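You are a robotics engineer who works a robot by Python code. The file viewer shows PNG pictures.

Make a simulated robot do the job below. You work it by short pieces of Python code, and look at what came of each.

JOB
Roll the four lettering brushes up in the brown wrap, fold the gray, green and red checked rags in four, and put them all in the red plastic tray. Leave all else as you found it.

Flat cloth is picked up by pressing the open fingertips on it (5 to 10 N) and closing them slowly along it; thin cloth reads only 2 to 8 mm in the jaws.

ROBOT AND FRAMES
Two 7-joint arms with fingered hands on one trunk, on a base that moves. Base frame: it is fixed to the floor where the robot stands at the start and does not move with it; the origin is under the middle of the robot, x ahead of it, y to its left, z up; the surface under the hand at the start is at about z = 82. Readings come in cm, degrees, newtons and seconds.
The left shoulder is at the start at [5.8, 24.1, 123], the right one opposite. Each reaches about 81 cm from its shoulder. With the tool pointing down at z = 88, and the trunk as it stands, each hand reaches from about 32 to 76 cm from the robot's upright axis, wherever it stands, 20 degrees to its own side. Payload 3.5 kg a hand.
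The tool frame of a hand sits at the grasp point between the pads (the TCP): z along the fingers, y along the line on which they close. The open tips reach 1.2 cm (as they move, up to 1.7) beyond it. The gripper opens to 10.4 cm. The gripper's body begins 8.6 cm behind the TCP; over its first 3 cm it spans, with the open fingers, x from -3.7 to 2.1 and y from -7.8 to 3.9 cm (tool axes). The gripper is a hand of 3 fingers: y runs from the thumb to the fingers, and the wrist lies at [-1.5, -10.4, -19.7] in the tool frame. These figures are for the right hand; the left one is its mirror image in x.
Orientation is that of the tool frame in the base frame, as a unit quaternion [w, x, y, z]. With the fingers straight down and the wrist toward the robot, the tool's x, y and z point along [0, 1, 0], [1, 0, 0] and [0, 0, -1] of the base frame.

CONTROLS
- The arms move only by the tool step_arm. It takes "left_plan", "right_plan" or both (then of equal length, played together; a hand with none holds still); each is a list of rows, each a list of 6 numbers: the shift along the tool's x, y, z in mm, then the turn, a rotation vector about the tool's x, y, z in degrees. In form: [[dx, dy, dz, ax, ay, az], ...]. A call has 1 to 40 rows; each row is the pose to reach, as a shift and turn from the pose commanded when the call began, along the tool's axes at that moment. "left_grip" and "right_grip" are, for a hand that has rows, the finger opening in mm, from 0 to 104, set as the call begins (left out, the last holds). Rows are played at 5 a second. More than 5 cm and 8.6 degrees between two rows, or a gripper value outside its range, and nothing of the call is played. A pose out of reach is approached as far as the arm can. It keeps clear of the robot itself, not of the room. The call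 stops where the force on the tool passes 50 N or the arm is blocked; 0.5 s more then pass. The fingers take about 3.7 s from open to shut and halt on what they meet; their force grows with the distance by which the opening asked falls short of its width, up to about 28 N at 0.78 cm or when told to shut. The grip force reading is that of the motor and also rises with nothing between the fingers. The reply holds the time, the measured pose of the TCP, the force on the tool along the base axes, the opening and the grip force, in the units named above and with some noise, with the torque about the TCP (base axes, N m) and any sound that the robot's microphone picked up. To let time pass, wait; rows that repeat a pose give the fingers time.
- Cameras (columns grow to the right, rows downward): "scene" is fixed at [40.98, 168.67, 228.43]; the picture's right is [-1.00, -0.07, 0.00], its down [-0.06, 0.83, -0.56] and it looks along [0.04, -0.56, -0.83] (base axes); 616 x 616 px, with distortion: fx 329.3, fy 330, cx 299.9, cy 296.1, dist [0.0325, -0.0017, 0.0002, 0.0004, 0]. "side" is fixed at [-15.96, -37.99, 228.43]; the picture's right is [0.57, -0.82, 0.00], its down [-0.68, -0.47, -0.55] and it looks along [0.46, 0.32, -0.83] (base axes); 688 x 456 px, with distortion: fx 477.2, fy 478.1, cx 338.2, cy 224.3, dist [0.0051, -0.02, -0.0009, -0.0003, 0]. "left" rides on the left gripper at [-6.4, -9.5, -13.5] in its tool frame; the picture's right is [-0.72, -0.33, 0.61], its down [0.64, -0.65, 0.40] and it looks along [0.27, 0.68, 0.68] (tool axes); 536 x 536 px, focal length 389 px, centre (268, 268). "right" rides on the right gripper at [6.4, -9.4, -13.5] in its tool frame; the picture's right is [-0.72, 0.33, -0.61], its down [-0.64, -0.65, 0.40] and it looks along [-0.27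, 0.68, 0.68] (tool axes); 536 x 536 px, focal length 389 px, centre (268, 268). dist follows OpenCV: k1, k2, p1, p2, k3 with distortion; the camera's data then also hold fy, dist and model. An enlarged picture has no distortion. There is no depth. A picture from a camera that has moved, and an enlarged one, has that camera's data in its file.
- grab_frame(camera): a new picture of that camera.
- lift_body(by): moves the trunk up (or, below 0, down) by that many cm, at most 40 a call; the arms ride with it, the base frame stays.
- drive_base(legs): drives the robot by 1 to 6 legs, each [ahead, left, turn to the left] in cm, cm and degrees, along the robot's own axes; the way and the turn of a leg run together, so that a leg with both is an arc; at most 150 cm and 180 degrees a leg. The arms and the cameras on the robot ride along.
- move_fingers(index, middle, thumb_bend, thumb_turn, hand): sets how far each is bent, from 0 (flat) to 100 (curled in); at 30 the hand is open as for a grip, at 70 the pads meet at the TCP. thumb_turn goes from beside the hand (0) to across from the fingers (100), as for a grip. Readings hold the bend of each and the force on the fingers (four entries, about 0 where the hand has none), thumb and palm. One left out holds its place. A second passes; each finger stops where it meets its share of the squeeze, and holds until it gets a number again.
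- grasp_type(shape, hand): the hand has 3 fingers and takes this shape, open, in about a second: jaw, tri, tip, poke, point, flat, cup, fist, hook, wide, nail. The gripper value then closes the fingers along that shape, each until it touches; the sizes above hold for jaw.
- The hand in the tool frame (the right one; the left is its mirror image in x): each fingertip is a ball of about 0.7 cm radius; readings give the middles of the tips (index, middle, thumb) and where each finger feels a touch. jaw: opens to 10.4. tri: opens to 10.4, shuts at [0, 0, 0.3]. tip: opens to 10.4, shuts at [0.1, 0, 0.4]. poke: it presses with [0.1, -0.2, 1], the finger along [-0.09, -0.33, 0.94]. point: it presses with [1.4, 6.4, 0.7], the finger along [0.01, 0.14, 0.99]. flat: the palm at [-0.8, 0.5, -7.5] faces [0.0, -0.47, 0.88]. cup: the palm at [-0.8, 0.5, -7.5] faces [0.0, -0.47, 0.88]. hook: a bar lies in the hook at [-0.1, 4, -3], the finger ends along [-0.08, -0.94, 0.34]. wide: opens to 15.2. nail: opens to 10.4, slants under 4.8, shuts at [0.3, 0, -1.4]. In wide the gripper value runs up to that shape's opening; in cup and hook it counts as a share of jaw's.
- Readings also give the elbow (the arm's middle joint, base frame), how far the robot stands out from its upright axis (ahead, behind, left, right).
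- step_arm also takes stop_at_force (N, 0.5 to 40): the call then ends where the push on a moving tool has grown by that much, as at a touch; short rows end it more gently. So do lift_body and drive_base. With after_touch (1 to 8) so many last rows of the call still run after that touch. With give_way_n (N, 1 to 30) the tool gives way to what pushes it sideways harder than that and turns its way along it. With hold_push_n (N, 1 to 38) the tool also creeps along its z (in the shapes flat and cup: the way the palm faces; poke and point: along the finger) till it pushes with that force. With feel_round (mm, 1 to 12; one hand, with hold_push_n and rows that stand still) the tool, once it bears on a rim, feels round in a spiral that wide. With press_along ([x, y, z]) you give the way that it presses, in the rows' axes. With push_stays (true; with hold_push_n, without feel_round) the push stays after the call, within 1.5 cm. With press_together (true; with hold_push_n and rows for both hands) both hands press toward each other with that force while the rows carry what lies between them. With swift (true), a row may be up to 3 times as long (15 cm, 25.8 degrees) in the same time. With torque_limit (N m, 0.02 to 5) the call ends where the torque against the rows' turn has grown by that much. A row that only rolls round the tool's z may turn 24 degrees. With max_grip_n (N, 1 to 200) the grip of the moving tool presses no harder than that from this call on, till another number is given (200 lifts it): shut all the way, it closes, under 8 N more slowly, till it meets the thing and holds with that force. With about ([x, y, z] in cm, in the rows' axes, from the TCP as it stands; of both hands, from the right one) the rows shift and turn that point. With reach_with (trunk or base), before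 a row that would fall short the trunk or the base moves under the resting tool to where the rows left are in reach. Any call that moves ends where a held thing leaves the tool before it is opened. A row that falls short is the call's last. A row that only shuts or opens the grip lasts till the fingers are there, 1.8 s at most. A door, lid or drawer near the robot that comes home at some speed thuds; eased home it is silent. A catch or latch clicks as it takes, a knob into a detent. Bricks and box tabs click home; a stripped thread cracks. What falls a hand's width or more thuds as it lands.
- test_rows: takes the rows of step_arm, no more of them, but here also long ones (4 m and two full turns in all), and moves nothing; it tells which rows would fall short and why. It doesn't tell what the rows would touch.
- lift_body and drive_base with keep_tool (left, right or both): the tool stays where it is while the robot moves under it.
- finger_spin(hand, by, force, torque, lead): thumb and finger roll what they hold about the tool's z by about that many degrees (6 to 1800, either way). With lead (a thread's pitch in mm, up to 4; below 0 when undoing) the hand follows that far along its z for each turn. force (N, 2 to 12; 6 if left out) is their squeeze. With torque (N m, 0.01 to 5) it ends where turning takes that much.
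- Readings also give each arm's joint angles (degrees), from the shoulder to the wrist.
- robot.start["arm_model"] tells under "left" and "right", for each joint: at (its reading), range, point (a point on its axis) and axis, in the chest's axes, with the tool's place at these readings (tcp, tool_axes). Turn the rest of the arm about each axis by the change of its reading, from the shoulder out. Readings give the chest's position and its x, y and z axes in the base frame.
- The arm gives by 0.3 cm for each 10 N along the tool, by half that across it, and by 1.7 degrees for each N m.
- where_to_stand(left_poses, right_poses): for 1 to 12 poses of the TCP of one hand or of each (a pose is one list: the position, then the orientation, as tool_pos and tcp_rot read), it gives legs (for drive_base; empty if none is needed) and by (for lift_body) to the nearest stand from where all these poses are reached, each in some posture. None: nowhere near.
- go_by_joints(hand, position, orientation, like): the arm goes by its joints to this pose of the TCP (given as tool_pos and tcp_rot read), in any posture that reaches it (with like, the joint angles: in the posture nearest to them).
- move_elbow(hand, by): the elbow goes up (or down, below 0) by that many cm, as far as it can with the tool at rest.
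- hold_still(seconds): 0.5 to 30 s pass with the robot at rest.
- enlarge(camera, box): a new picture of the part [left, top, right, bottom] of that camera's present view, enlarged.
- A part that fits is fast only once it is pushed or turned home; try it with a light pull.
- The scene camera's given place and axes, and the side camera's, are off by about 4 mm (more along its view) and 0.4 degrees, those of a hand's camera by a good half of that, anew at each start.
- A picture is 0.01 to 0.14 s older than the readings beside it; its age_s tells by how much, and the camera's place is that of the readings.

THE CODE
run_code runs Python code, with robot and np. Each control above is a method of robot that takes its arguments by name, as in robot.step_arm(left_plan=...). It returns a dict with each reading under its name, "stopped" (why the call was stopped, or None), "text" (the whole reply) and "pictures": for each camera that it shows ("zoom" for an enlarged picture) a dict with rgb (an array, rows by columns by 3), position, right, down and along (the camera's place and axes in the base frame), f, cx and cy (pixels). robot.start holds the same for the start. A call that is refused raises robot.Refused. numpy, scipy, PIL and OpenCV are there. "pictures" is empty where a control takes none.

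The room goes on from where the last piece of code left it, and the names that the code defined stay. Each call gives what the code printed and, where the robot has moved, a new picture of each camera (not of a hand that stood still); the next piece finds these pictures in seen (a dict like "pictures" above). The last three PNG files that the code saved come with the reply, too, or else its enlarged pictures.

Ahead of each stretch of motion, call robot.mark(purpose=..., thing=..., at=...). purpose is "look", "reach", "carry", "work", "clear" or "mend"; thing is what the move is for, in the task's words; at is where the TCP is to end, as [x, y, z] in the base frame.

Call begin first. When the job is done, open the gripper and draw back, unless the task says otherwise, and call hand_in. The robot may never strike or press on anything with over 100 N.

Request:
begin()

```text
The code runs in /workdir/runs/start0.
time_s: 0.0
left_tool_pos: [46.6, -5.99, 140.5]
left_tcp_rot: [0.0, 0.706, 0.708, 0.0]
left_force: [0.0, 0.0, 0.0]
left_torque: [0.0, 0.0, 0.0]
left_width: 10.37
left_grasp_force: 0.1
left_shape: jaw
left_bend: [30.0, 30.0, 30.0, 97.0]
left_finger forces: [0.1, 0.1, 0.0, 0.0, 0.0, 0.0]
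left_fingertips: [[-0.69, 5.85, 0.23], [1.07, 5.88, 0.44], [0.04, -5.85, 0.21]]
left_joint angles: [147.7, -9.3, -91.6, 44.8, 102.9, -97.4, 54.8]
left_elbow: [24.2, 16.4, 145.9]
right_tool_pos: [38.18, -41.94, 139.43]
right_tcp_rot: [0.0, 0.706, 0.708, 0.0]
right_force: [0.0, 0.0, 0.0]
right_torque: [0.0, 0.0, 0.0]
right_width: 10.37
right_grasp_force: 0.1
right_shape: jaw
right_bend: [30.0, 30.0, 30.0, 97.0]
right_finger forces: [0.0, 0.1, 0.1, 0.0, 0.0, 0.2]
right_fingertips: [[0.56, 5.77, 0.36], [-1.06, 5.91, 0.37], [0.03, -5.85, 0.23]]
right_joint angles: [161.4, 65.3, -99.0, 85.6, 100.6, -107.6, 20.9]
right_elbow: [12.6, -50.3, 136.6]
trunk travel left (down, up): [-32.7, 42.8]
robot x, y, heading: [0.25, 0.01, 0.3]
stands out: [54.0, 24.0, 30.0, 56.0]
chest position: [3.86, 0.0, 123.25]
chest axes: [[0.9942, 0.0, -0.1071], [0.0, 1.0, 0.0], [0.1071, 0.0, 0.9942]]
at 0 s; pictures: scene, right, left, side
```

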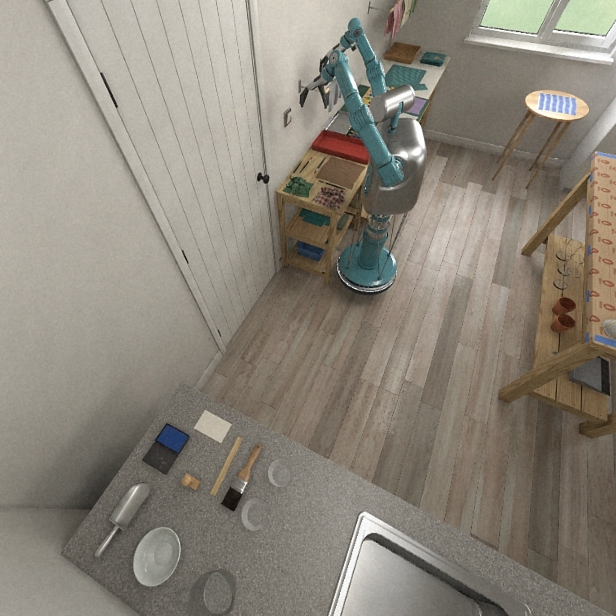

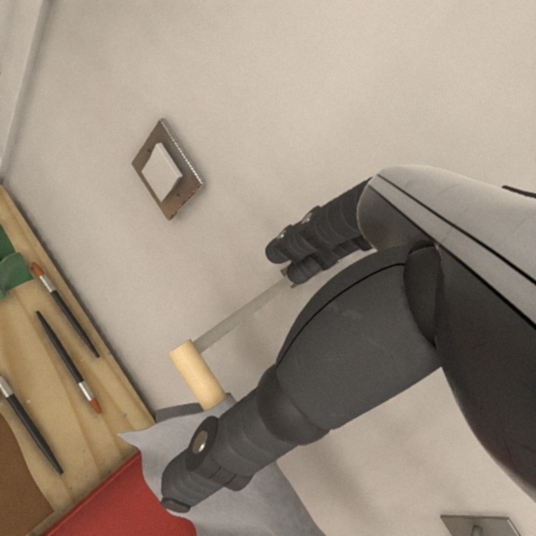

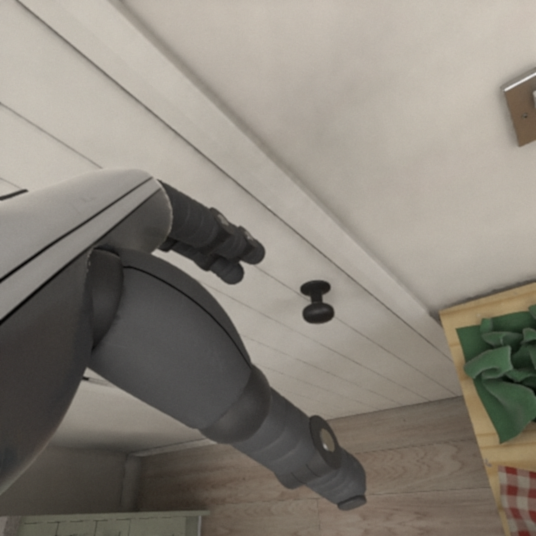

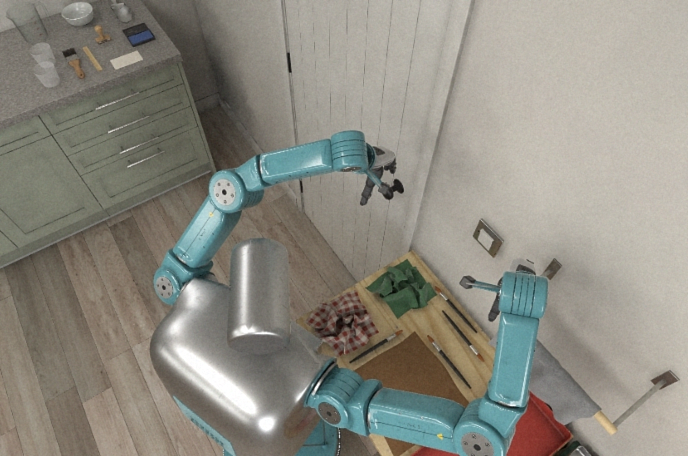

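```python
from PIL import Image
import cv2
print(robot.start.keys())
print(robot.start['arm_model'])
def save(img,name): Image.fromarray(img).save(name)
r=robot.enlarge(camera='scene',box=[270,80,420,230]); print({k:v for k,v in r['pictures']['zoom'].items() if k!='rgb'}); Z1=r['pictures']['zoom']; save(Z1['rgb'],'z1.png')
r=robot.enlarge(camera='side',box=[290,240,506,456]); Z2=r['pictures']['zoom']; save(Z2['rgb'],'z2.png'); print({k:v for k,v in r['pictures']['zoom'].items() if k!='rgb'})
r=robot.enlarge(camera='side',box=[472,240,688,456]); Z3=r['pictures']['zoom']; save(Z3['rgb'],'z3.png')
print(Z1['rgb'].shape,Z2['rgb'].shape)
```

```text
dict_keys(['stopped', 'text', 'time_s', 'left_tool_pos', 'left_tcp_rot', 'left_force', 'left_torque', 'left_width', 'left_grasp_force', 'left_shape', 'left_bend', 'left_finger forces', 'left_fingertips', 'left_joint angles', 'left_elbow', 'right_tool_pos', 'right_tcp_rot', 'right_force', 'right_torque', 'right_width', 'right_grasp_force', 'right_shape', 'right_bend', 'right_finger forces', 'right_fingertips', 'right_joint angles', 'right_elbow', 'trunk travel left (down, up)', 'robot x, y, heading', 'stands out', 'chest position', 'chest axes', 'pictures', 'arm_model'])
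{'left': {'at': [147.65, -9.26, -91.6, 44.82, 102.91, -97.36, 54.76], 'range': [[-66.0, 170.0], [-23.0, 147.0], [-147.0, 147.0], [2.0, 144.0], [-164.0, 164.0], [-115.0, 115.0], [-172.0, 172.0]], 'point': [[2.0, 17.35, 0.0], [2.0, 24.05, 0.0], [6.78, 22.6, 7.54], [17.75, 16.36, 24.71], [21.89, 10.84, 31.03], [28.15, -4.49, 40.22], [31.91, -4.49, 36.21]], 'axis': [[0.0, -1.0, 0.0], [-0.8448, 0.0, 0.5351], [-0.5281, 0.1609, -0.8338], [0.8469, 0.0275, -0.5311], [-0.3305, 0.8096, -0.4852], [-0.5952, -0.5777, -0.5585], [-0.6841, -0.0003, 0.7294]], 'slides': [False, False, False, False, False, False, False], 'tcp': [40.65, -5.99, 21.73], 'tool_axes': [[-0.0008, 1.0, -0.0004], [0.9942, 0.0009, 0.1073], [0.1073, -0.0003, -0.9942]]}, 'right': {'at': [161.41, 65.3, -99.03, 85.56, 100.62, -107.55, 20.92], 'range': [[-66.0, 170.0], [-23.0, 147.0], [-147.0, 147.0], [2.0, 144.0], [-164.0, 164.0], [-115.0, 115.0], [-172.0, 172.0]], 'point': [[2.0, -17.35, 0.0], [2.0, -24.05, 0.0], [3.21, -32.27, 3.58], [7.27, -50.27, 14.24], [11.51, -49.92, 22.58], [19.91, -43.47, 38.27], [23.67, -43.46, 34.26]], 'axis': [[0.0, -1.0, 0.0], [0.9478, 0.0, -0.3188], [0.1332, -0.9085, 0.3961], [-0.8906, 0.0656, 0.45], [0.4438, 0.341, 0.8287], [0.2616, -0.9338, 0.2442], [0.6833, 0.0005, -0.7301]], 'slides': [False, False, False, False, False, False, False], 'tcp': [32.39, -41.95, 19.77], 'tool_axes': [[-0.0009, 1.0, -0.0002], [0.9943, 0.001, 0.1064], [0.1064, -0.0001, -0.9943]]}}
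{'position': array([ 40.98, 168.67, 228.43]), 'right': array([-0.9976, -0.0699,  0.    ]), 'down': array([-0.0578,  0.8251, -0.562 ]), 'along': array([ 0.0393, -0.5606, -0.8272]), 'f': 1359.1, 'cx': 123.1, 'cy': 882.6, 'age_s': 0.067}
{'position': array([-15.96, -37.99, 228.43]), 'right': array([ 0.5697, -0.8219,  0.    ]), 'down': array([-0.6845, -0.4744, -0.5536]), 'along': array([ 0.455 ,  0.3154, -0.8328]), 'f': 998.4, 'cx': 218.5, 'cy': -32.9, 'age_s': 0.06}
(616, 616, 3) (452, 688, 3)
at 0 s; pictures: z1.png, z2.png, z3.png
```

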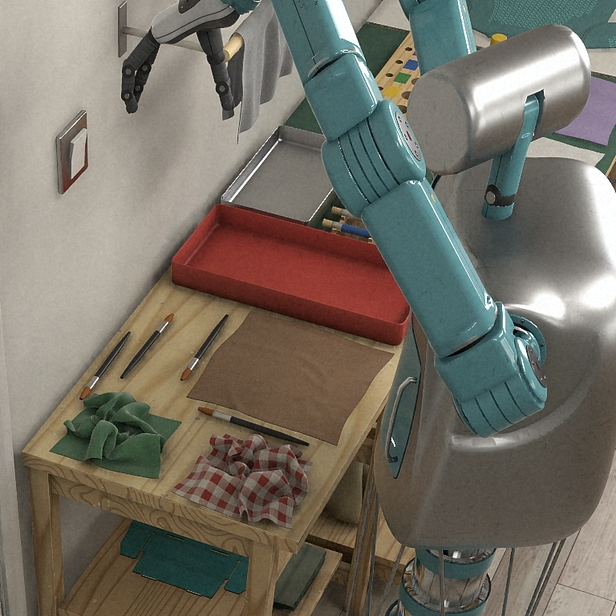

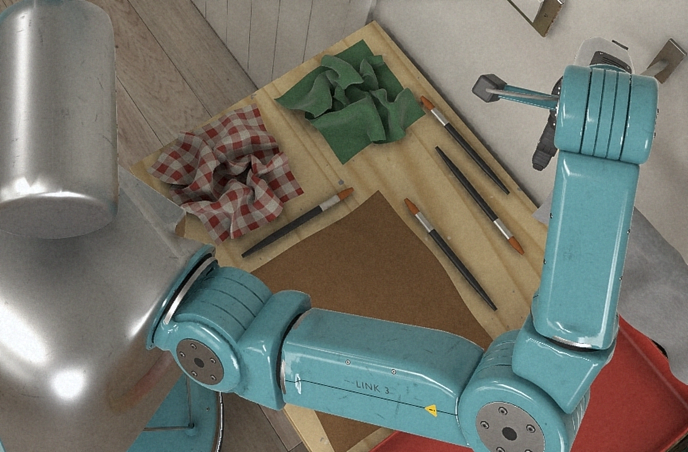

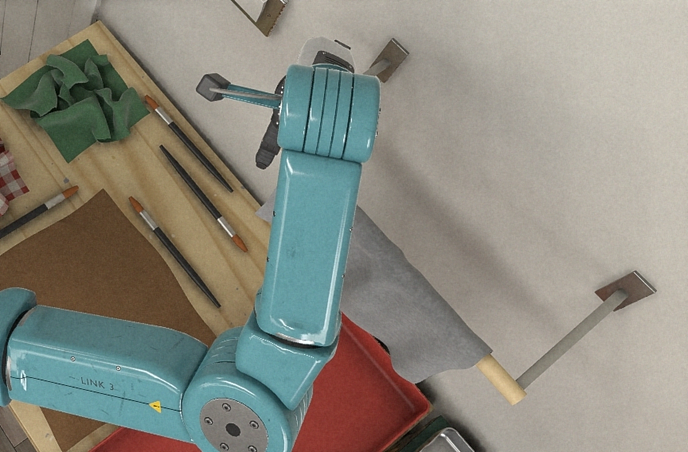

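```python
from scipy.spatial.transform import Rotation as Rot
def cam_proj(c,P):
    P=np.asarray(P,float); d=P-np.array(c['position'])
    x=d@np.array(c['right']); y=d@np.array(c['down']); z=d@np.array(c['along'])
    x=x/z;y=y/z
    if c.get('dist') is not None:
        k1,k2,p1,p2,k3=c['dist']; r2=x*x+y*y; f=1+k1*r2+k2*r2*r2+k3*r2**3
        x,y=x*f+2*p1*x*y+p2*(r2+2*x*x), y*f+p1*(r2+2*y*y)+2*p2*x*y
    u=c['f']*x+c['cx']; v=c.get('fy',c['f'])*y+c['cy']
    u=np.where(z>0,u,-1e4)
    return np.stack([u,v],-1)
def ray(c,u,v):
    x=(u-c['cx'])/c['f']; y=(v-c['cy'])/c.get('fy',c['f'])
    if c.get('dist') is not None:
        K=np.array([[c['f'],0,c['cx']],[0,c.get('fy',c['f']),c['cy']],[0,0,1]])
        x,y=cv2.undistortPoints(np.array([[[u,v]]],float),K,np.array(c['dist'],float))[0,0]
    d=x*np.array(c['right'])+y*np.array(c['down'])+np.array(c['along'])
    return np.array(c['position'],float),d/np.linalg.norm(d)
def onz(c,u,v,z=82):
    o,d=ray(c,u,v); return o+d*(z-o[2])/d[2]
def tri(*obs):
    A=np.zeros((3,3));b=np.zeros(3);rs=[]
    for c,u,v in obs:
        o,d=ray(c,u,v);M=np.eye(3)-np.outer(d,d);A+=M;b+=M@o;rs.append((o,M))
    p=np.linalg.solve(A,b); return p,[round(float(np.linalg.norm(M@(p-o))),2) for o,M in rs]
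def topview(c,x0,x1,y0,y1,z=82,s=12,grid=5):
    # image: up = +x, left = +y
    H=int((x1-x0)*s);W=int((y1-y0)*s)
    X=x1-(np.arange(H)+.5)/s; Y=y1-(np.arange(W)+.5)/s
    P=np.stack([np.repeat(X[:,None],W,1),np.repeat(Y[None],H,0),np.full((H,W),z)],-1)
    uv=cam_proj(c,P).astype(np.float32)
    im=cv2.remap(np.ascontiguousarray(c['rgb']),uv[...,0],uv[...,1],cv2.INTER_CUBIC)
    if grid:
        ov=im.copy()
        for x in np.arange(np.ceil(x0/grid)*grid,x1,grid):
            v=int((x1-x)*s); cv2.line(ov,(0,v),(W,v),(0,255,255),1)
        for y in np.arange(np.ceil(y0/grid)*grid,y1,grid):
            u=int((y1-y)*s); cv2.line(ov,(u,0),(u,H),(0,255,255),1)
        im=cv2.addWeighted(im,.75,ov,.25,0)
        for x in np.arange(np.ceil(x0/grid)*grid,x1,grid):
            v=int((x1-x)*s); cv2.putText(im,'%g'%x,(0,v+4),cv2.FONT_HERSHEY_SIMPLEX,.4,(0,0,255),1,cv2.LINE_AA)
        for y in np.arange(np.ceil(y0/grid)*grid,y1,grid):
            u=int((y1-y)*s); cv2.putText(im,'%g'%y,(u-10,10),cv2.FONT_HERSHEY_SIMPLEX,.4,(0,0,255),1,cv2.LINE_AA)
    return im
def zoom(cam,box): return robot.enlarge(camera=cam,box=[int(b) for b in box])['pictures']['zoom']
S0=robot.start['pictures']
print({k:v for k,v in S0['side'].items() if k!='rgb'})
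Zs=zoom('scene',[272,120,372,220]); Zd=zoom('side',[280,240,590,456])
save(topview(Zs,15,80,-80,10,s=11),'a.png'); save(topview(Zd,15,80,-80,10,s=11),'b.png'); save(Zs['rgb'],'c.png')
```

```text
{'position': array([-15.96, -37.99, 228.43]), 'right': array([ 0.5697, -0.8219,  0.    ]), 'down': array([-0.6845, -0.4744, -0.5536]), 'along': array([ 0.455 ,  0.3154, -0.8328]), 'f': 477.2, 'cx': 338.2, 'cy': 224.3, 'fy': 478.1, 'dist': array([ 0.0051, -0.02  , -0.0009, -0.0003,  0.    ]), 'model': 'radial', 'age_s': 0.06}
at 0 s; pictures: a.png, b.png, c.png
```

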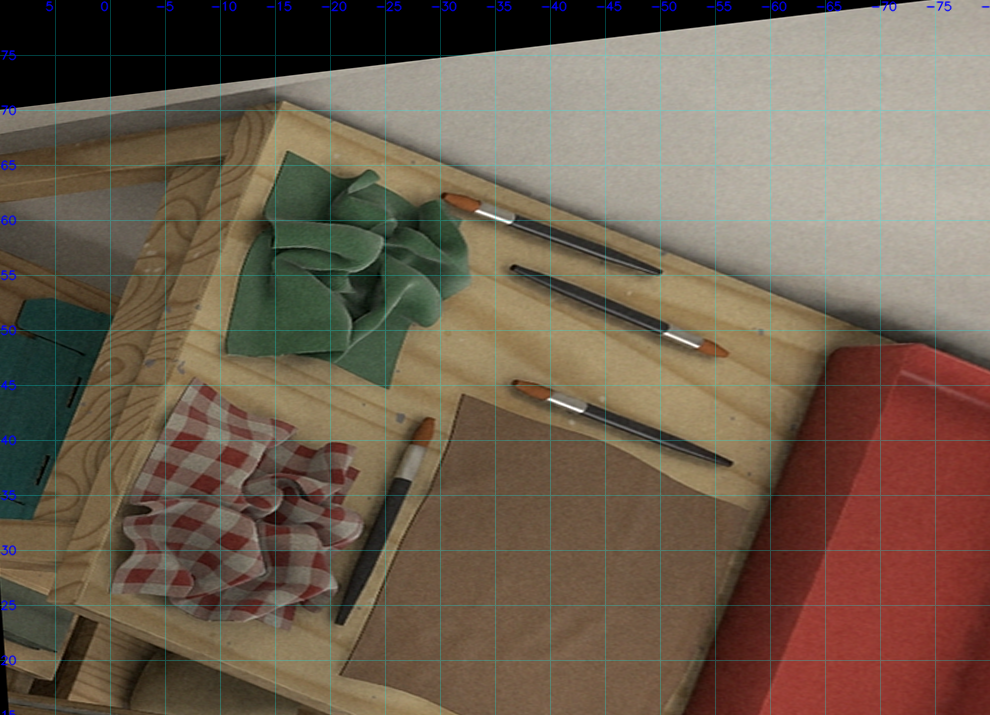

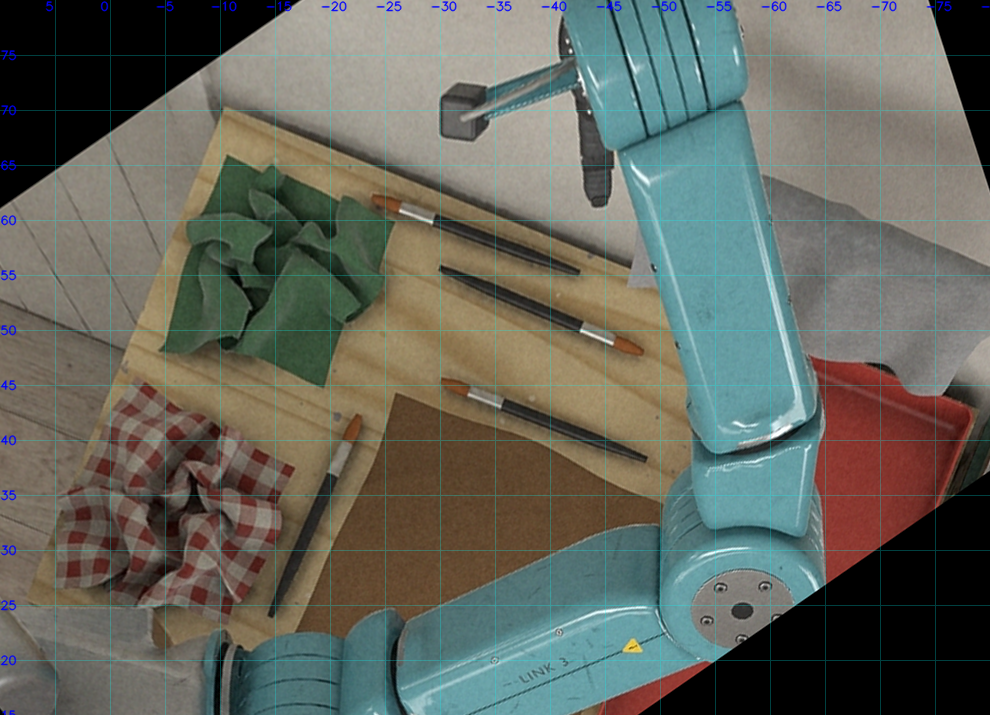

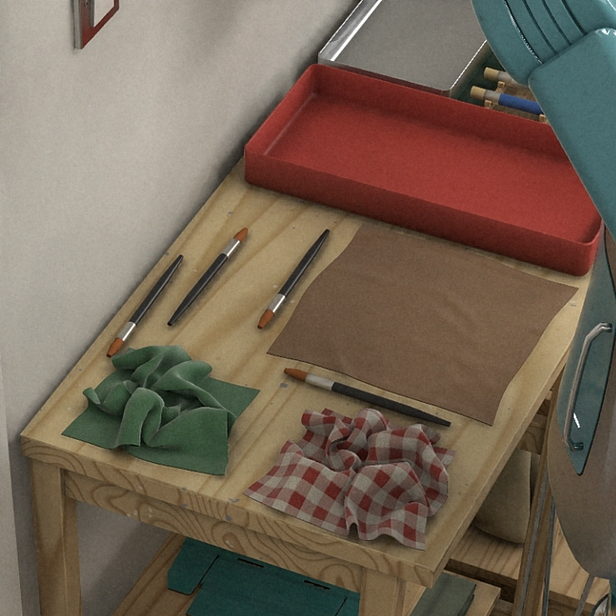

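```python
Zr=zoom('right',[0,230,306,536]); Zl=zoom('left',[296,260,536,536])
save(topview(Zr,15,80,-80,10,s=11),'a.png'); save(topview(Zl,15,80,-80,10,s=11),'b.png'); save(Zr['rgb'],'c.png')
```

```text
at 0 s; pictures: a.png, b.png, c.png
```

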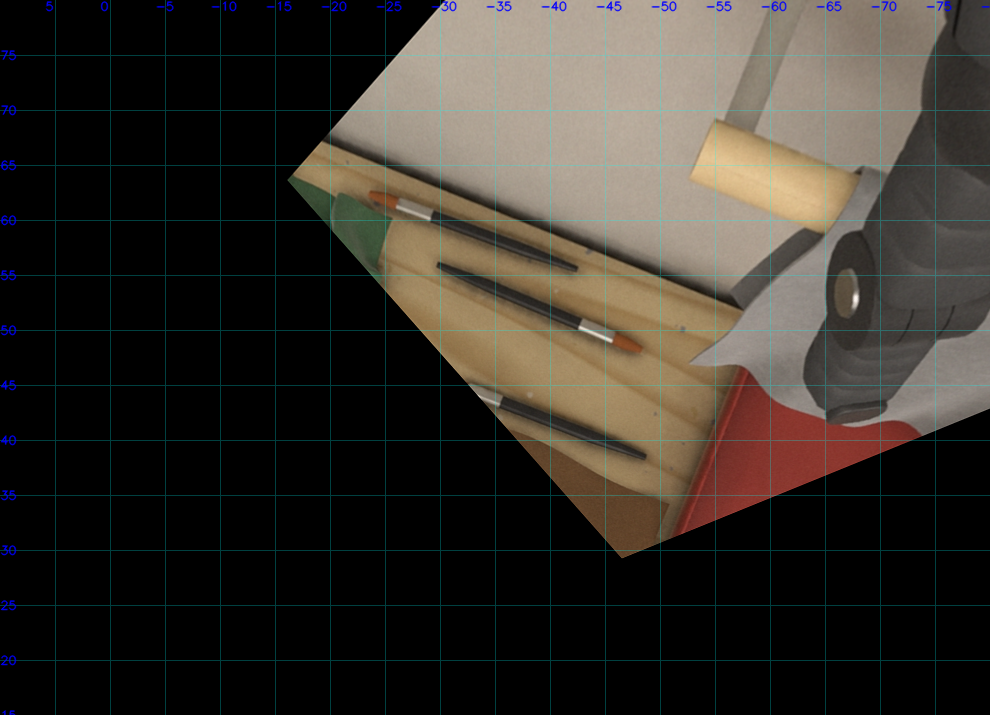

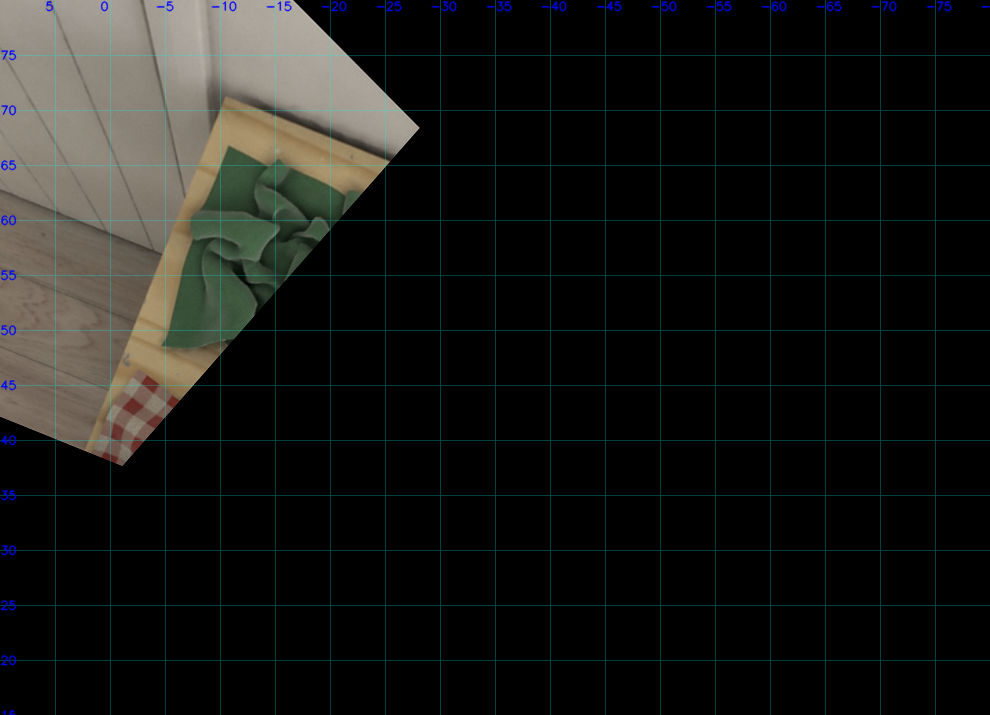

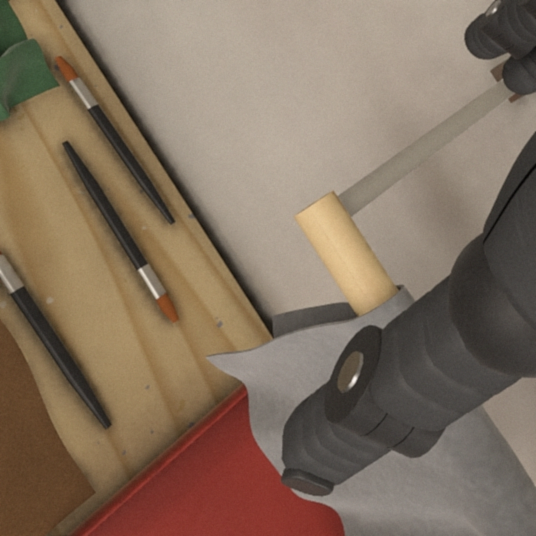

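```python
from scipy.optimize import least_squares
def tv2w(px,py,x1=80,y1=10,s=11,z=82): return np.array([x1-py/s,y1-px/s,z])
# (scene top-view px, reference top-view px, height)
pairs=[((283,102),(225,102),82),((287,151),(228,151),82),((226,354),(161,348),82.1),((388,389),(324,386),82.1),((463,394),(395,393),82.1),
((662,272),(579,270),82.5),((511,268),(438,266),82.5),((732,464),(647,458),82.5),((728,354),(642,351),82.5),((513,383),(441,381),82.5),((340,624),(270,614),82.5),((431,418),(359,414),82.5),((750,511),(670,504),82.1),((195,378),(135,376),82.1)]
obs=[];W=[]
for a,b,z in pairs:
    obs.append(cam_proj(Zs,tv2w(*a))); W.append(tv2w(*b,z=z))
obs=np.array(obs);W=np.array(W)
def corr(c,p):
    c=dict(c);R=Rot.from_rotvec(p[:3]).as_matrix()
    for k in('right','down','along'): c[k]=R@np.array(c[k])
    c['position']=np.array(c['position'])+p[3:6]; return c
f=lambda p: np.r_[(cam_proj(corr(Zs,p),W)-obs).ravel()/2, p[3:]/0.6, p[:3]/np.radians(0.7)]
sol=least_squares(f,np.zeros(6)); PSC=sol.x; print(np.degrees(PSC[:3]),PSC[3:],np.round(sol.fun[:-6]*2,1))
TH=np.radians(-21.5)
def setframe(th):
    global RB,TH
    TH=th; RB=Rot.from_euler('z',th).as_matrix()   # bench->base
setframe(TH)
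def b2w(p): return np.asarray(p,float)@RB.T
def w2b(p): return np.asarray(p,float)@RB
def bcam(c):
    c=dict(c)
    for k in('position','right','down','along'): c[k]=w2b(c[k])
    return c
def zs(box): return bcam(corr(zoom('scene',box),PSC))
def zd(box): return bcam(zoom('side',box))
A=zs([272,110,392,230]); B=zd([280,240,590,456])
save(topview(A,12,76,-70,22,s=11),'a.png'); save(topview(B,12,76,-70,22,s=11),'b.png')
C=zs([290,60,390,160]); save(C['rgb'],'c.png')
```

```text
[ 0.77135804 -0.18065448 -0.00570446] [-0.01296339  0.32889159 -0.11887294] [-0.6 -0.6  0.  -0.2 -2.5  3.   0.8 -0.6  2.4  0.1 -0.9  0.7 -0.6 -1.2
 -0.4 -0.2 -0.2  0.6  1.4 -1.9 -0.9 -0.   0.4 -0.3 -0.4  0.1  1.5  0.9]
at 0 s; pictures: a.png, b.png, c.png
```

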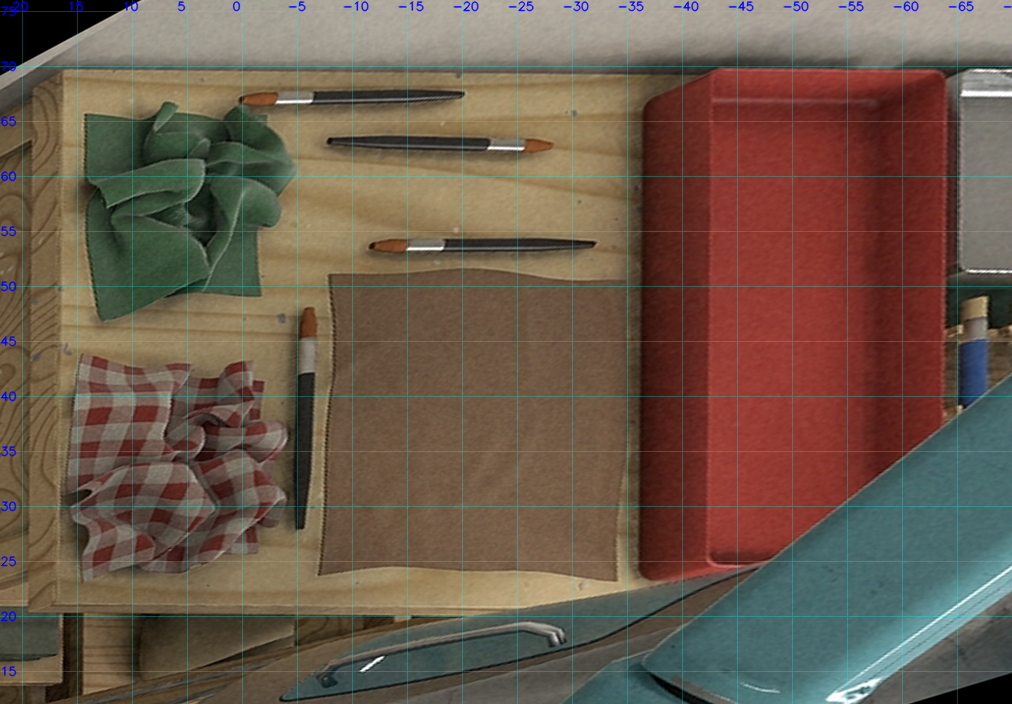

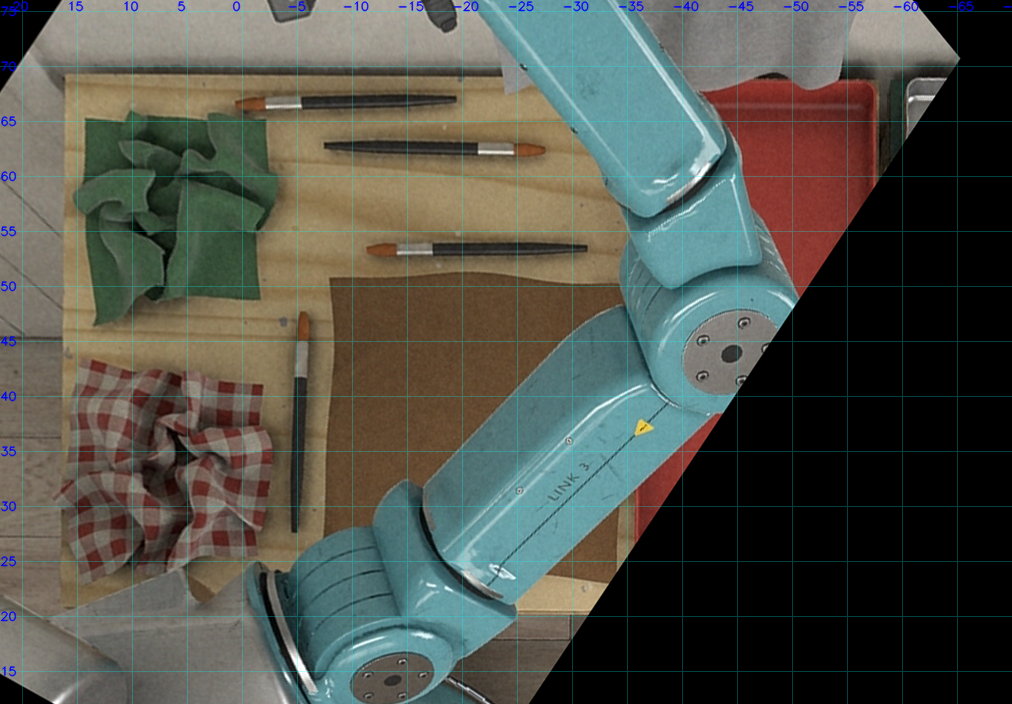

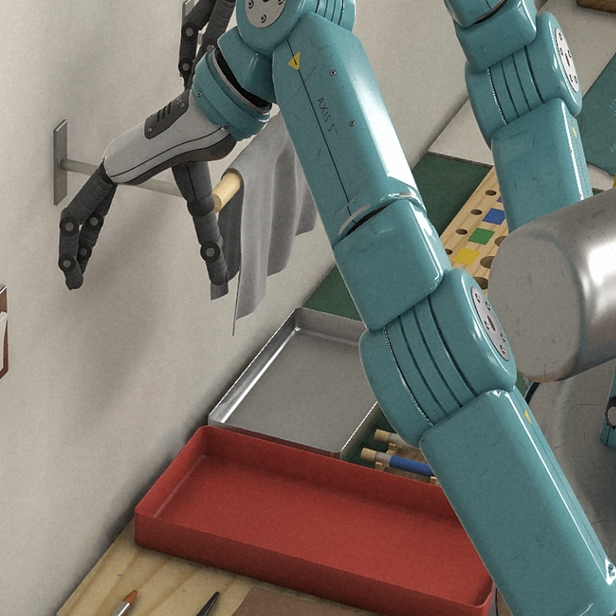

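```python
D=zd([520,250,688,456]); save(D['rgb'],'a.png')
E=zs([292,75,352,135]); save(E['rgb'],'b.png')
F=bcam(zoom('right',[100,100,536,536])); save(F['rgb'],'c.png')
```

```text
at 0 s; pictures: a.png, b.png, c.png
```

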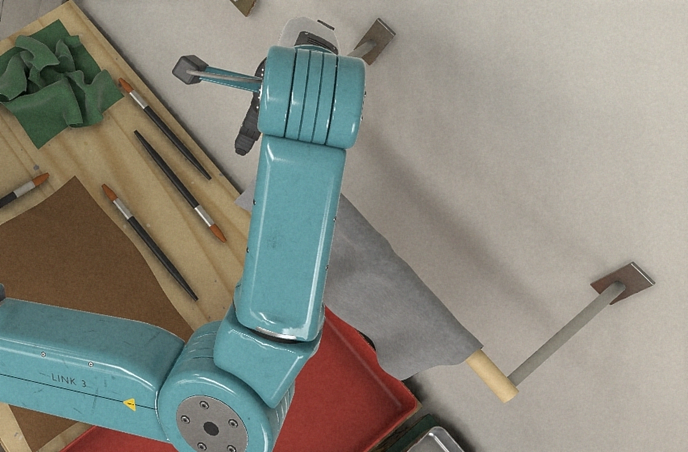

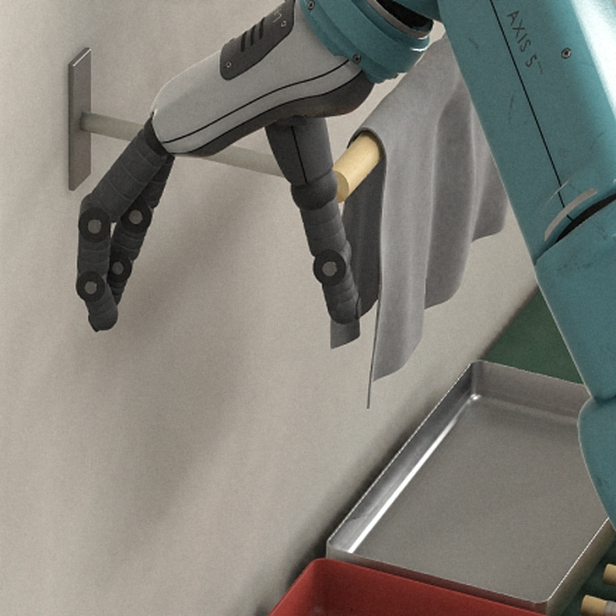

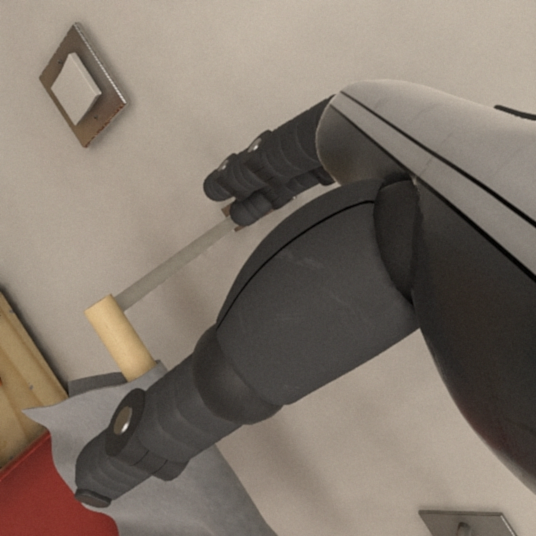

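```python
np.set_printoptions(precision=2,suppress=True,linewidth=160)
print('left bracket root',tri((D,372,44),(E,84,121)), tri((E,84,121),(F,232,218)))
print('front left corner gray',tri((D,236,203),(E,368,408),(F,22,409)))
print('back left corner',tri((E,331,348),(F,68,381)))
print('gray top left',tri((E,364,130),(F,160,361)))
print('rail left end',tri((E,337,188),(F,97,303)))
def onx(c,u,v,x):
    o,d=ray(c,u,v); return o+d*(x-o[0])/d[0]
print('right bracket', onx(D,617,288,70), tri((D,617,288),(F,463,527)))
for x in (50,51,52,53): print(x,onx(D,511,395,x),onx(D,476,353,x),onx(D,401,380,x-2))
G=zs([272,95,312,135]);H=zd([460,205,530,275]); save(G['rgb'],'a.png');save(H['rgb'],'b.png')
```

```text
left bracket root (array([ 70.43, -24.88, 128.88]), [0.07, 0.07]) (array([ 69.67, -24.47, 128.34]), [0.99, 0.99])
front left corner gray (array([ 52.42, -27.82, 114.46]), [0.24, 0.1, 0.3])
back left corner (array([ 55.  , -27.63, 117.74]), [0.06, 0.06])
gray top left (array([ 54.05, -28.12, 130.41]), [0.25, 0.25])
rail left end (array([ 53.7 , -23.66, 129.1 ]), [0.15, 0.15])
right bracket [ 70.   -55.84 128.56] (array([ 70.25, -55.74, 128.69]), [0.3, 0.3])
50 [ 50.   -55.35 135.63] [ 50.   -51.46 136.11] [ 48.   -50.32 125.73]
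51 [ 51.   -55.62 133.8 ] [ 51.   -51.66 134.29] [ 49.   -50.51 123.63]
52 [ 52.   -55.9  131.98] [ 52.   -51.87 132.48] [ 50.   -50.7  121.53]
53 [ 53.   -56.18 130.16] [ 53.   -52.07 130.67] [ 51.   -50.88 119.43]
at 0 s; pictures: a.png, b.png
```

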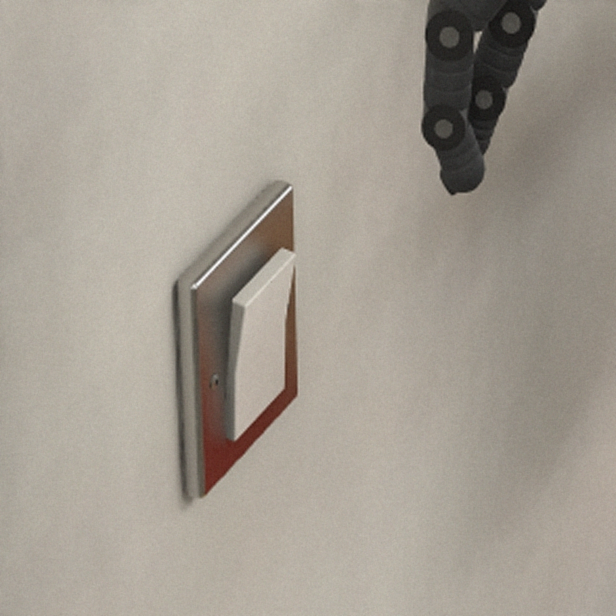

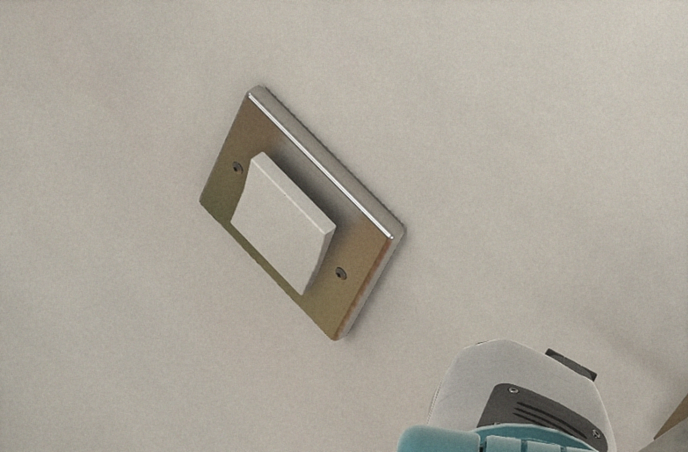

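```python
print('switch TL',tri((G,194,288),(H,249,94),(F,77,23)),'TR',tri((G,290,185),(H,392,238),(F,127,101)),'BL',tri((G,203,496),(H,200,203),(F,39,77)))
AM=robot.start['arm_model']
LAST=dict(robot.start)
def q2R(q): return Rot.from_quat([q[1],q[2],q[3],q[0]]).as_matrix()
def R2q(R):
    q=Rot.from_matrix(R).as_quat(); return [float(q[3]),float(q[0]),float(q[1]),float(q[2])]
def fk(hand,q):
    m=AM[hand];R=np.eye(3);t=np.zeros(3);pts=[]
    for i in range(7):
        p=np.array(m['point'][i]);a=np.array(m['axis'][i]);pts.append(R@p+t)
        Ri=Rot.from_rotvec(a/np.linalg.norm(a)*np.radians(q[i]-m['at'][i])).as_matrix()
        t=R@(p-Ri@p)+t;R=R@Ri
    return R@np.array(m['tcp'])+t, R@np.array(m['tool_axes']).T, np.array(pts)
for h in('left','right'):
    p,R,pts=fk(h,LAST[h+'_joint angles']); Cx=np.array(LAST['chest axes']).T; c0=np.array(LAST['chest position'])
    print(h,Cx@p+c0,'\n',Cx@R,'\n',pts@Cx.T+c0,'\n in tool',(pts-p)@R)
print(robot.start['text'][-600:])
import inspect
print([m for m in dir(robot) if not m.startswith('_')])
```

```text
switch TL (array([ 70.25,  -2.78, 123.54]), [0.12, 0.22, 0.3]) TR (array([ 70.17, -11.04, 123.56]), [0.06, 0.26, 0.28]) BL (array([ 70.13,  -2.7 , 115.27]), [0.05, 0.31, 0.29])
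left [ 46.57  -6.   140.52] 
 [[-0.  1.  0.]
 [ 1.  0.  0.]
 [ 0.  0. -1.]] 
 [[  5.85  17.35 123.04]
 [  5.85  24.05 123.04]
 [ 11.4   22.59 130.02]
 [ 24.13  16.34 145.93]
 [ 28.92  10.82 151.77]
 [ 36.11  -4.52 160.24]
 [ 39.43  -4.51 155.85]] 
 in tool [[ 23.42 -40.7   17.46]
 [ 30.12 -40.69  17.46]
 [ 28.65 -35.13  10.47]
 [ 22.38 -22.4   -5.42]
 [ 16.85 -17.62 -11.26]
 [  1.5  -10.44 -19.72]
 [  1.5   -7.13 -15.33]]
right [ 38.16 -41.95 139.43] 
 [[-0.  1. -0.]
 [ 1.  0. -0.]
 [-0. -0. -1.]] 
 [[  5.85 -17.35 123.04]
 [  5.85 -24.05 123.04]
 [  7.44 -32.27 126.47]
 [ 12.61 -50.27 136.63]
 [ 17.72 -49.91 144.47]
 [ 27.74 -43.45 159.17]
 [ 31.05 -43.44 154.77]] 
 in tool [[ 24.66 -32.26  16.4 ]
 [ 17.96 -32.27  16.41]
 [  9.73 -30.7   12.99]
 [ -8.28 -25.56   2.84]
 [ -7.94 -20.46  -5.  ]
 [ -1.51 -10.44 -19.72]
 [ -1.51  -7.13 -15.34]]
, 0.0]
right_torque: [0.0, 0.0, 0.0]
right_width: 10.37
right_grasp_force: 0.1
right_shape: jaw
right_bend: [30.0, 30.0, 30.0, 97.0]
right_finger forces: [0.0, 0.1, 0.1, 0.0, 0.0, 0.2]
right_fingertips: [[0.56, 5.77, 0.36], [-1.06, 5.91, 0.37], [0.03, -5.85, 0.23]]
right_joint angles: [161.4, 65.3, -99.0, 85.6, 100.6, -107.6, 20.9]
right_elbow: [12.6, -50.3, 136.6]
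trunk travel left (down, up): [-32.7, 42.8]
robot x, y, heading: [0.25, 0.01, 0.3]
stands out: [54.0, 24.0, 30.0, 56.0]
chest position: [3.86, 0.0, 123.25]
chest axes: [[0.9942, 0.0, -0.1071], [0.0, 1.0, 0.0], [0.1071, 0.0, 0.9942]]
['Refused', 'start']
at 0 s; pictures: none, as the robot has not moved
```

```python
B1=zd([400,280,500,390]); save(topview(B1,48,72,-35,3,z=82.6,s=28,grid=2),'a.png')
B2=zd([300,285,410,365]); save(topview(B2,20,52,-10,18,z=82.3,s=28,grid=2),'b.png')
B3=zd([360,252,445,325]); save(topview(B3,44,70,-8,18,z=82.3,s=30,grid=2),'c.png')
```

```text
at 0 s; pictures: a.png, b.png, c.png
```

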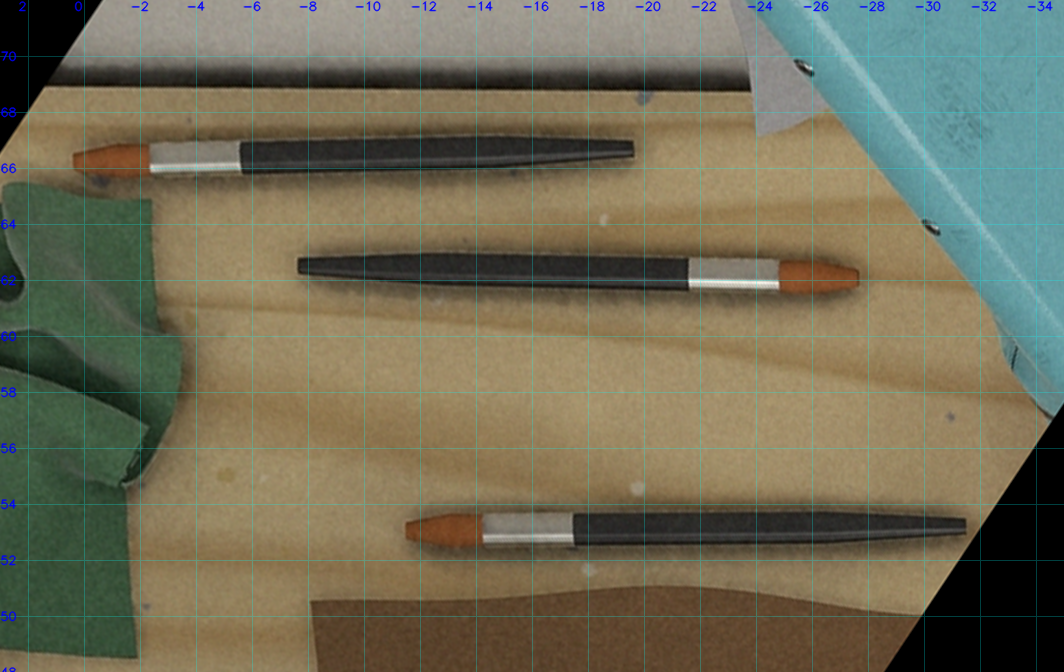

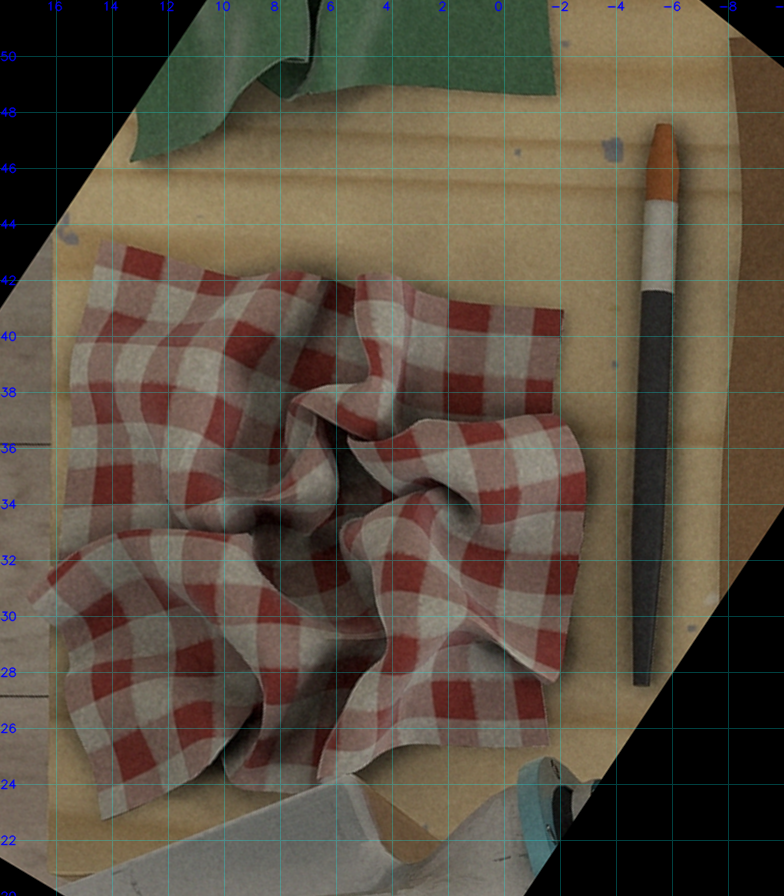

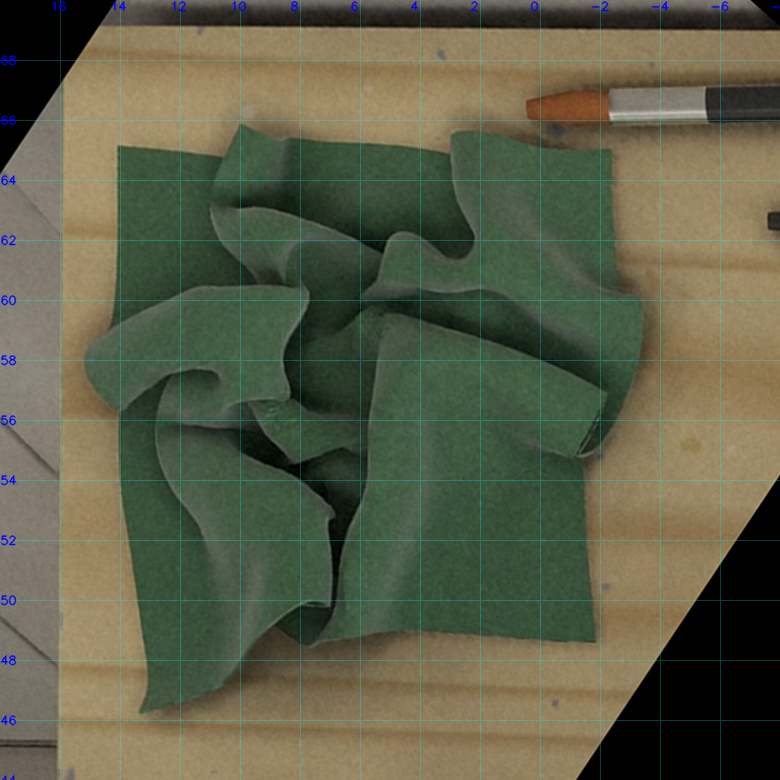

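```python
Wd=zs([260,20,560,320]); save(Wd['rgb'],'a.png'); save(topview(Wd,-70,80,-130,50,z=82,s=5,grid=10),'b.png')
R0=np.array([[0,1,0],[1,0,0],[0,0,-1.]]).T
def ori(yaw=0,pitch=0,roll=0):
    # bench frame. pitch>0: fingers point away from the thumb side (forward); roll>0: fingers point to the left; yaw>0: turn left
    return Rot.from_euler('z',yaw,degrees=True).as_matrix()@Rot.from_euler('y',-pitch,degrees=True).as_matrix()@Rot.from_euler('x',roll,degrees=True).as_matrix()@R0
print(ori(0,30,0)[:,2],ori(0,0,30)[:,2])
def wpose(p,R): return [float(x) for x in b2w(p)]+R2q(RB@R)
r=robot.where_to_stand(left_poses=[wpose([66.5,-9.6,82.5],ori(0,20)),wpose([25,-11,82.5],ori()),wpose([37.6,-5.3,82.5],ori(-90)),wpose([35,-14,84],ori(0,-45,-15))],
 right_poses=[wpose([62.3,-17.6,82.5],ori(0,0)),wpose([25,-31,82.5],ori()),wpose([35,-28,84],ori(0,-45,15)),wpose([45,-52,85],ori(90))])
print(r['text'])
def ik(hand,p,R,q0,chest,Cx,el=None):
    pc=Cx.T@(np.array(p)-chest);Rc=Cx.T@R;rg=np.array(AM[hand]['range'])
    def f(q):
        a,b,pts=fk(hand,q); e=np.r_[a-pc,30*Rot.from_matrix(b@Rc.T).as_rotvec(),0.003*(q-q0)]
        return e
    s=least_squares(f,np.clip(q0,rg[:,0]+1,rg[:,1]-1),bounds=(rg[:,0],rg[:,1]));a,b,pts=fk(hand,s.x)
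    return s.x,np.linalg.norm(s.fun[:6]),pts@Cx.T+chest
Cx0=np.array(robot.start['chest axes']).T
for h,p,R in [('left',[66.5,-9.6,82.5],ori(0,20)),('left',[25,-11,82.5],ori()),('left',[37.6,-5.3,82.5],ori(-90)),('left',[35,-14,84],ori(0,-45,-15)),('left',[48,-14,84],ori(0,-45,-15)),('right',[62.3,-17.6,82.5],ori()),('right',[45,-52,85],ori(90)),('right',[59,-44,85],ori(0))]:
    q0=np.array([60,60,-70,80,60,-40,30.])
    q,e,pts=ik(h,p,R,q0,np.array([-10+3.6,-20,123.25]),Cx0); print(h,p,q.round(0),round(e,2),'elbow',pts[3],'wrist',pts[5])
```

```text
[ 0.5   0.   -0.87] [ 0.    0.5  -0.87]
legs: None
by: None
left [66.5, -9.6, 82.5] [ 70.  -6. -86.  11.  18. -18.  69.] 2.92 elbow [ 22.39  -1.86 110.21] wrist [47.15 -7.34 98.36]
left [25, -11, 82.5] [ 37.  33. -78. 127.   0. -93.  80.] 0.0 elbow [  9.9   18.04 100.29] wrist [ 14.56  -9.5  102.23]
left [37.6, -5.3, 82.5] [ 56.  37. -66.  80.  92. -62. -62.] 0.0 elbow [ 16.    20.08 107.4 ] wrist [ 39.09   5.14 102.23]
left [35, -14, 84] [ 67.  21. -77.  73.  76. -79.  58.] 0.0 elbow [ 21.29  12.09 109.15] wrist [ 40.81  -7.44 104.58]
left [48, -14, 84] [ 76.  -6. -64.  11.  72. -76.  24.] 3.1 elbow [ 23.94  -1.56 113.96] wrist [ 50.14  -6.77 105.6 ]
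right [62.3, -17.6, 82.5] [ 74. -17. -87.  11.  48. -37.  48.] 5.99 elbow [ 21.68 -32.63 112.71] wrist [ 45.78 -22.06 103.19]
right [45, -52, 85] [ 66.  32. -51.  34.  96. -84. -99.] 0.01 elbow [ 19.53 -58.16 110.96] wrist [ 46.48 -62.43 104.73]
right [59, -44, 85] [ 72.  22. -75.  43.  52. -44.  30.] 0.0 elbow [ 22.38 -52.56 111.74] wrist [ 48.55 -45.51 104.73]
at 0 s; pictures: scene, side, a.png, b.png
```

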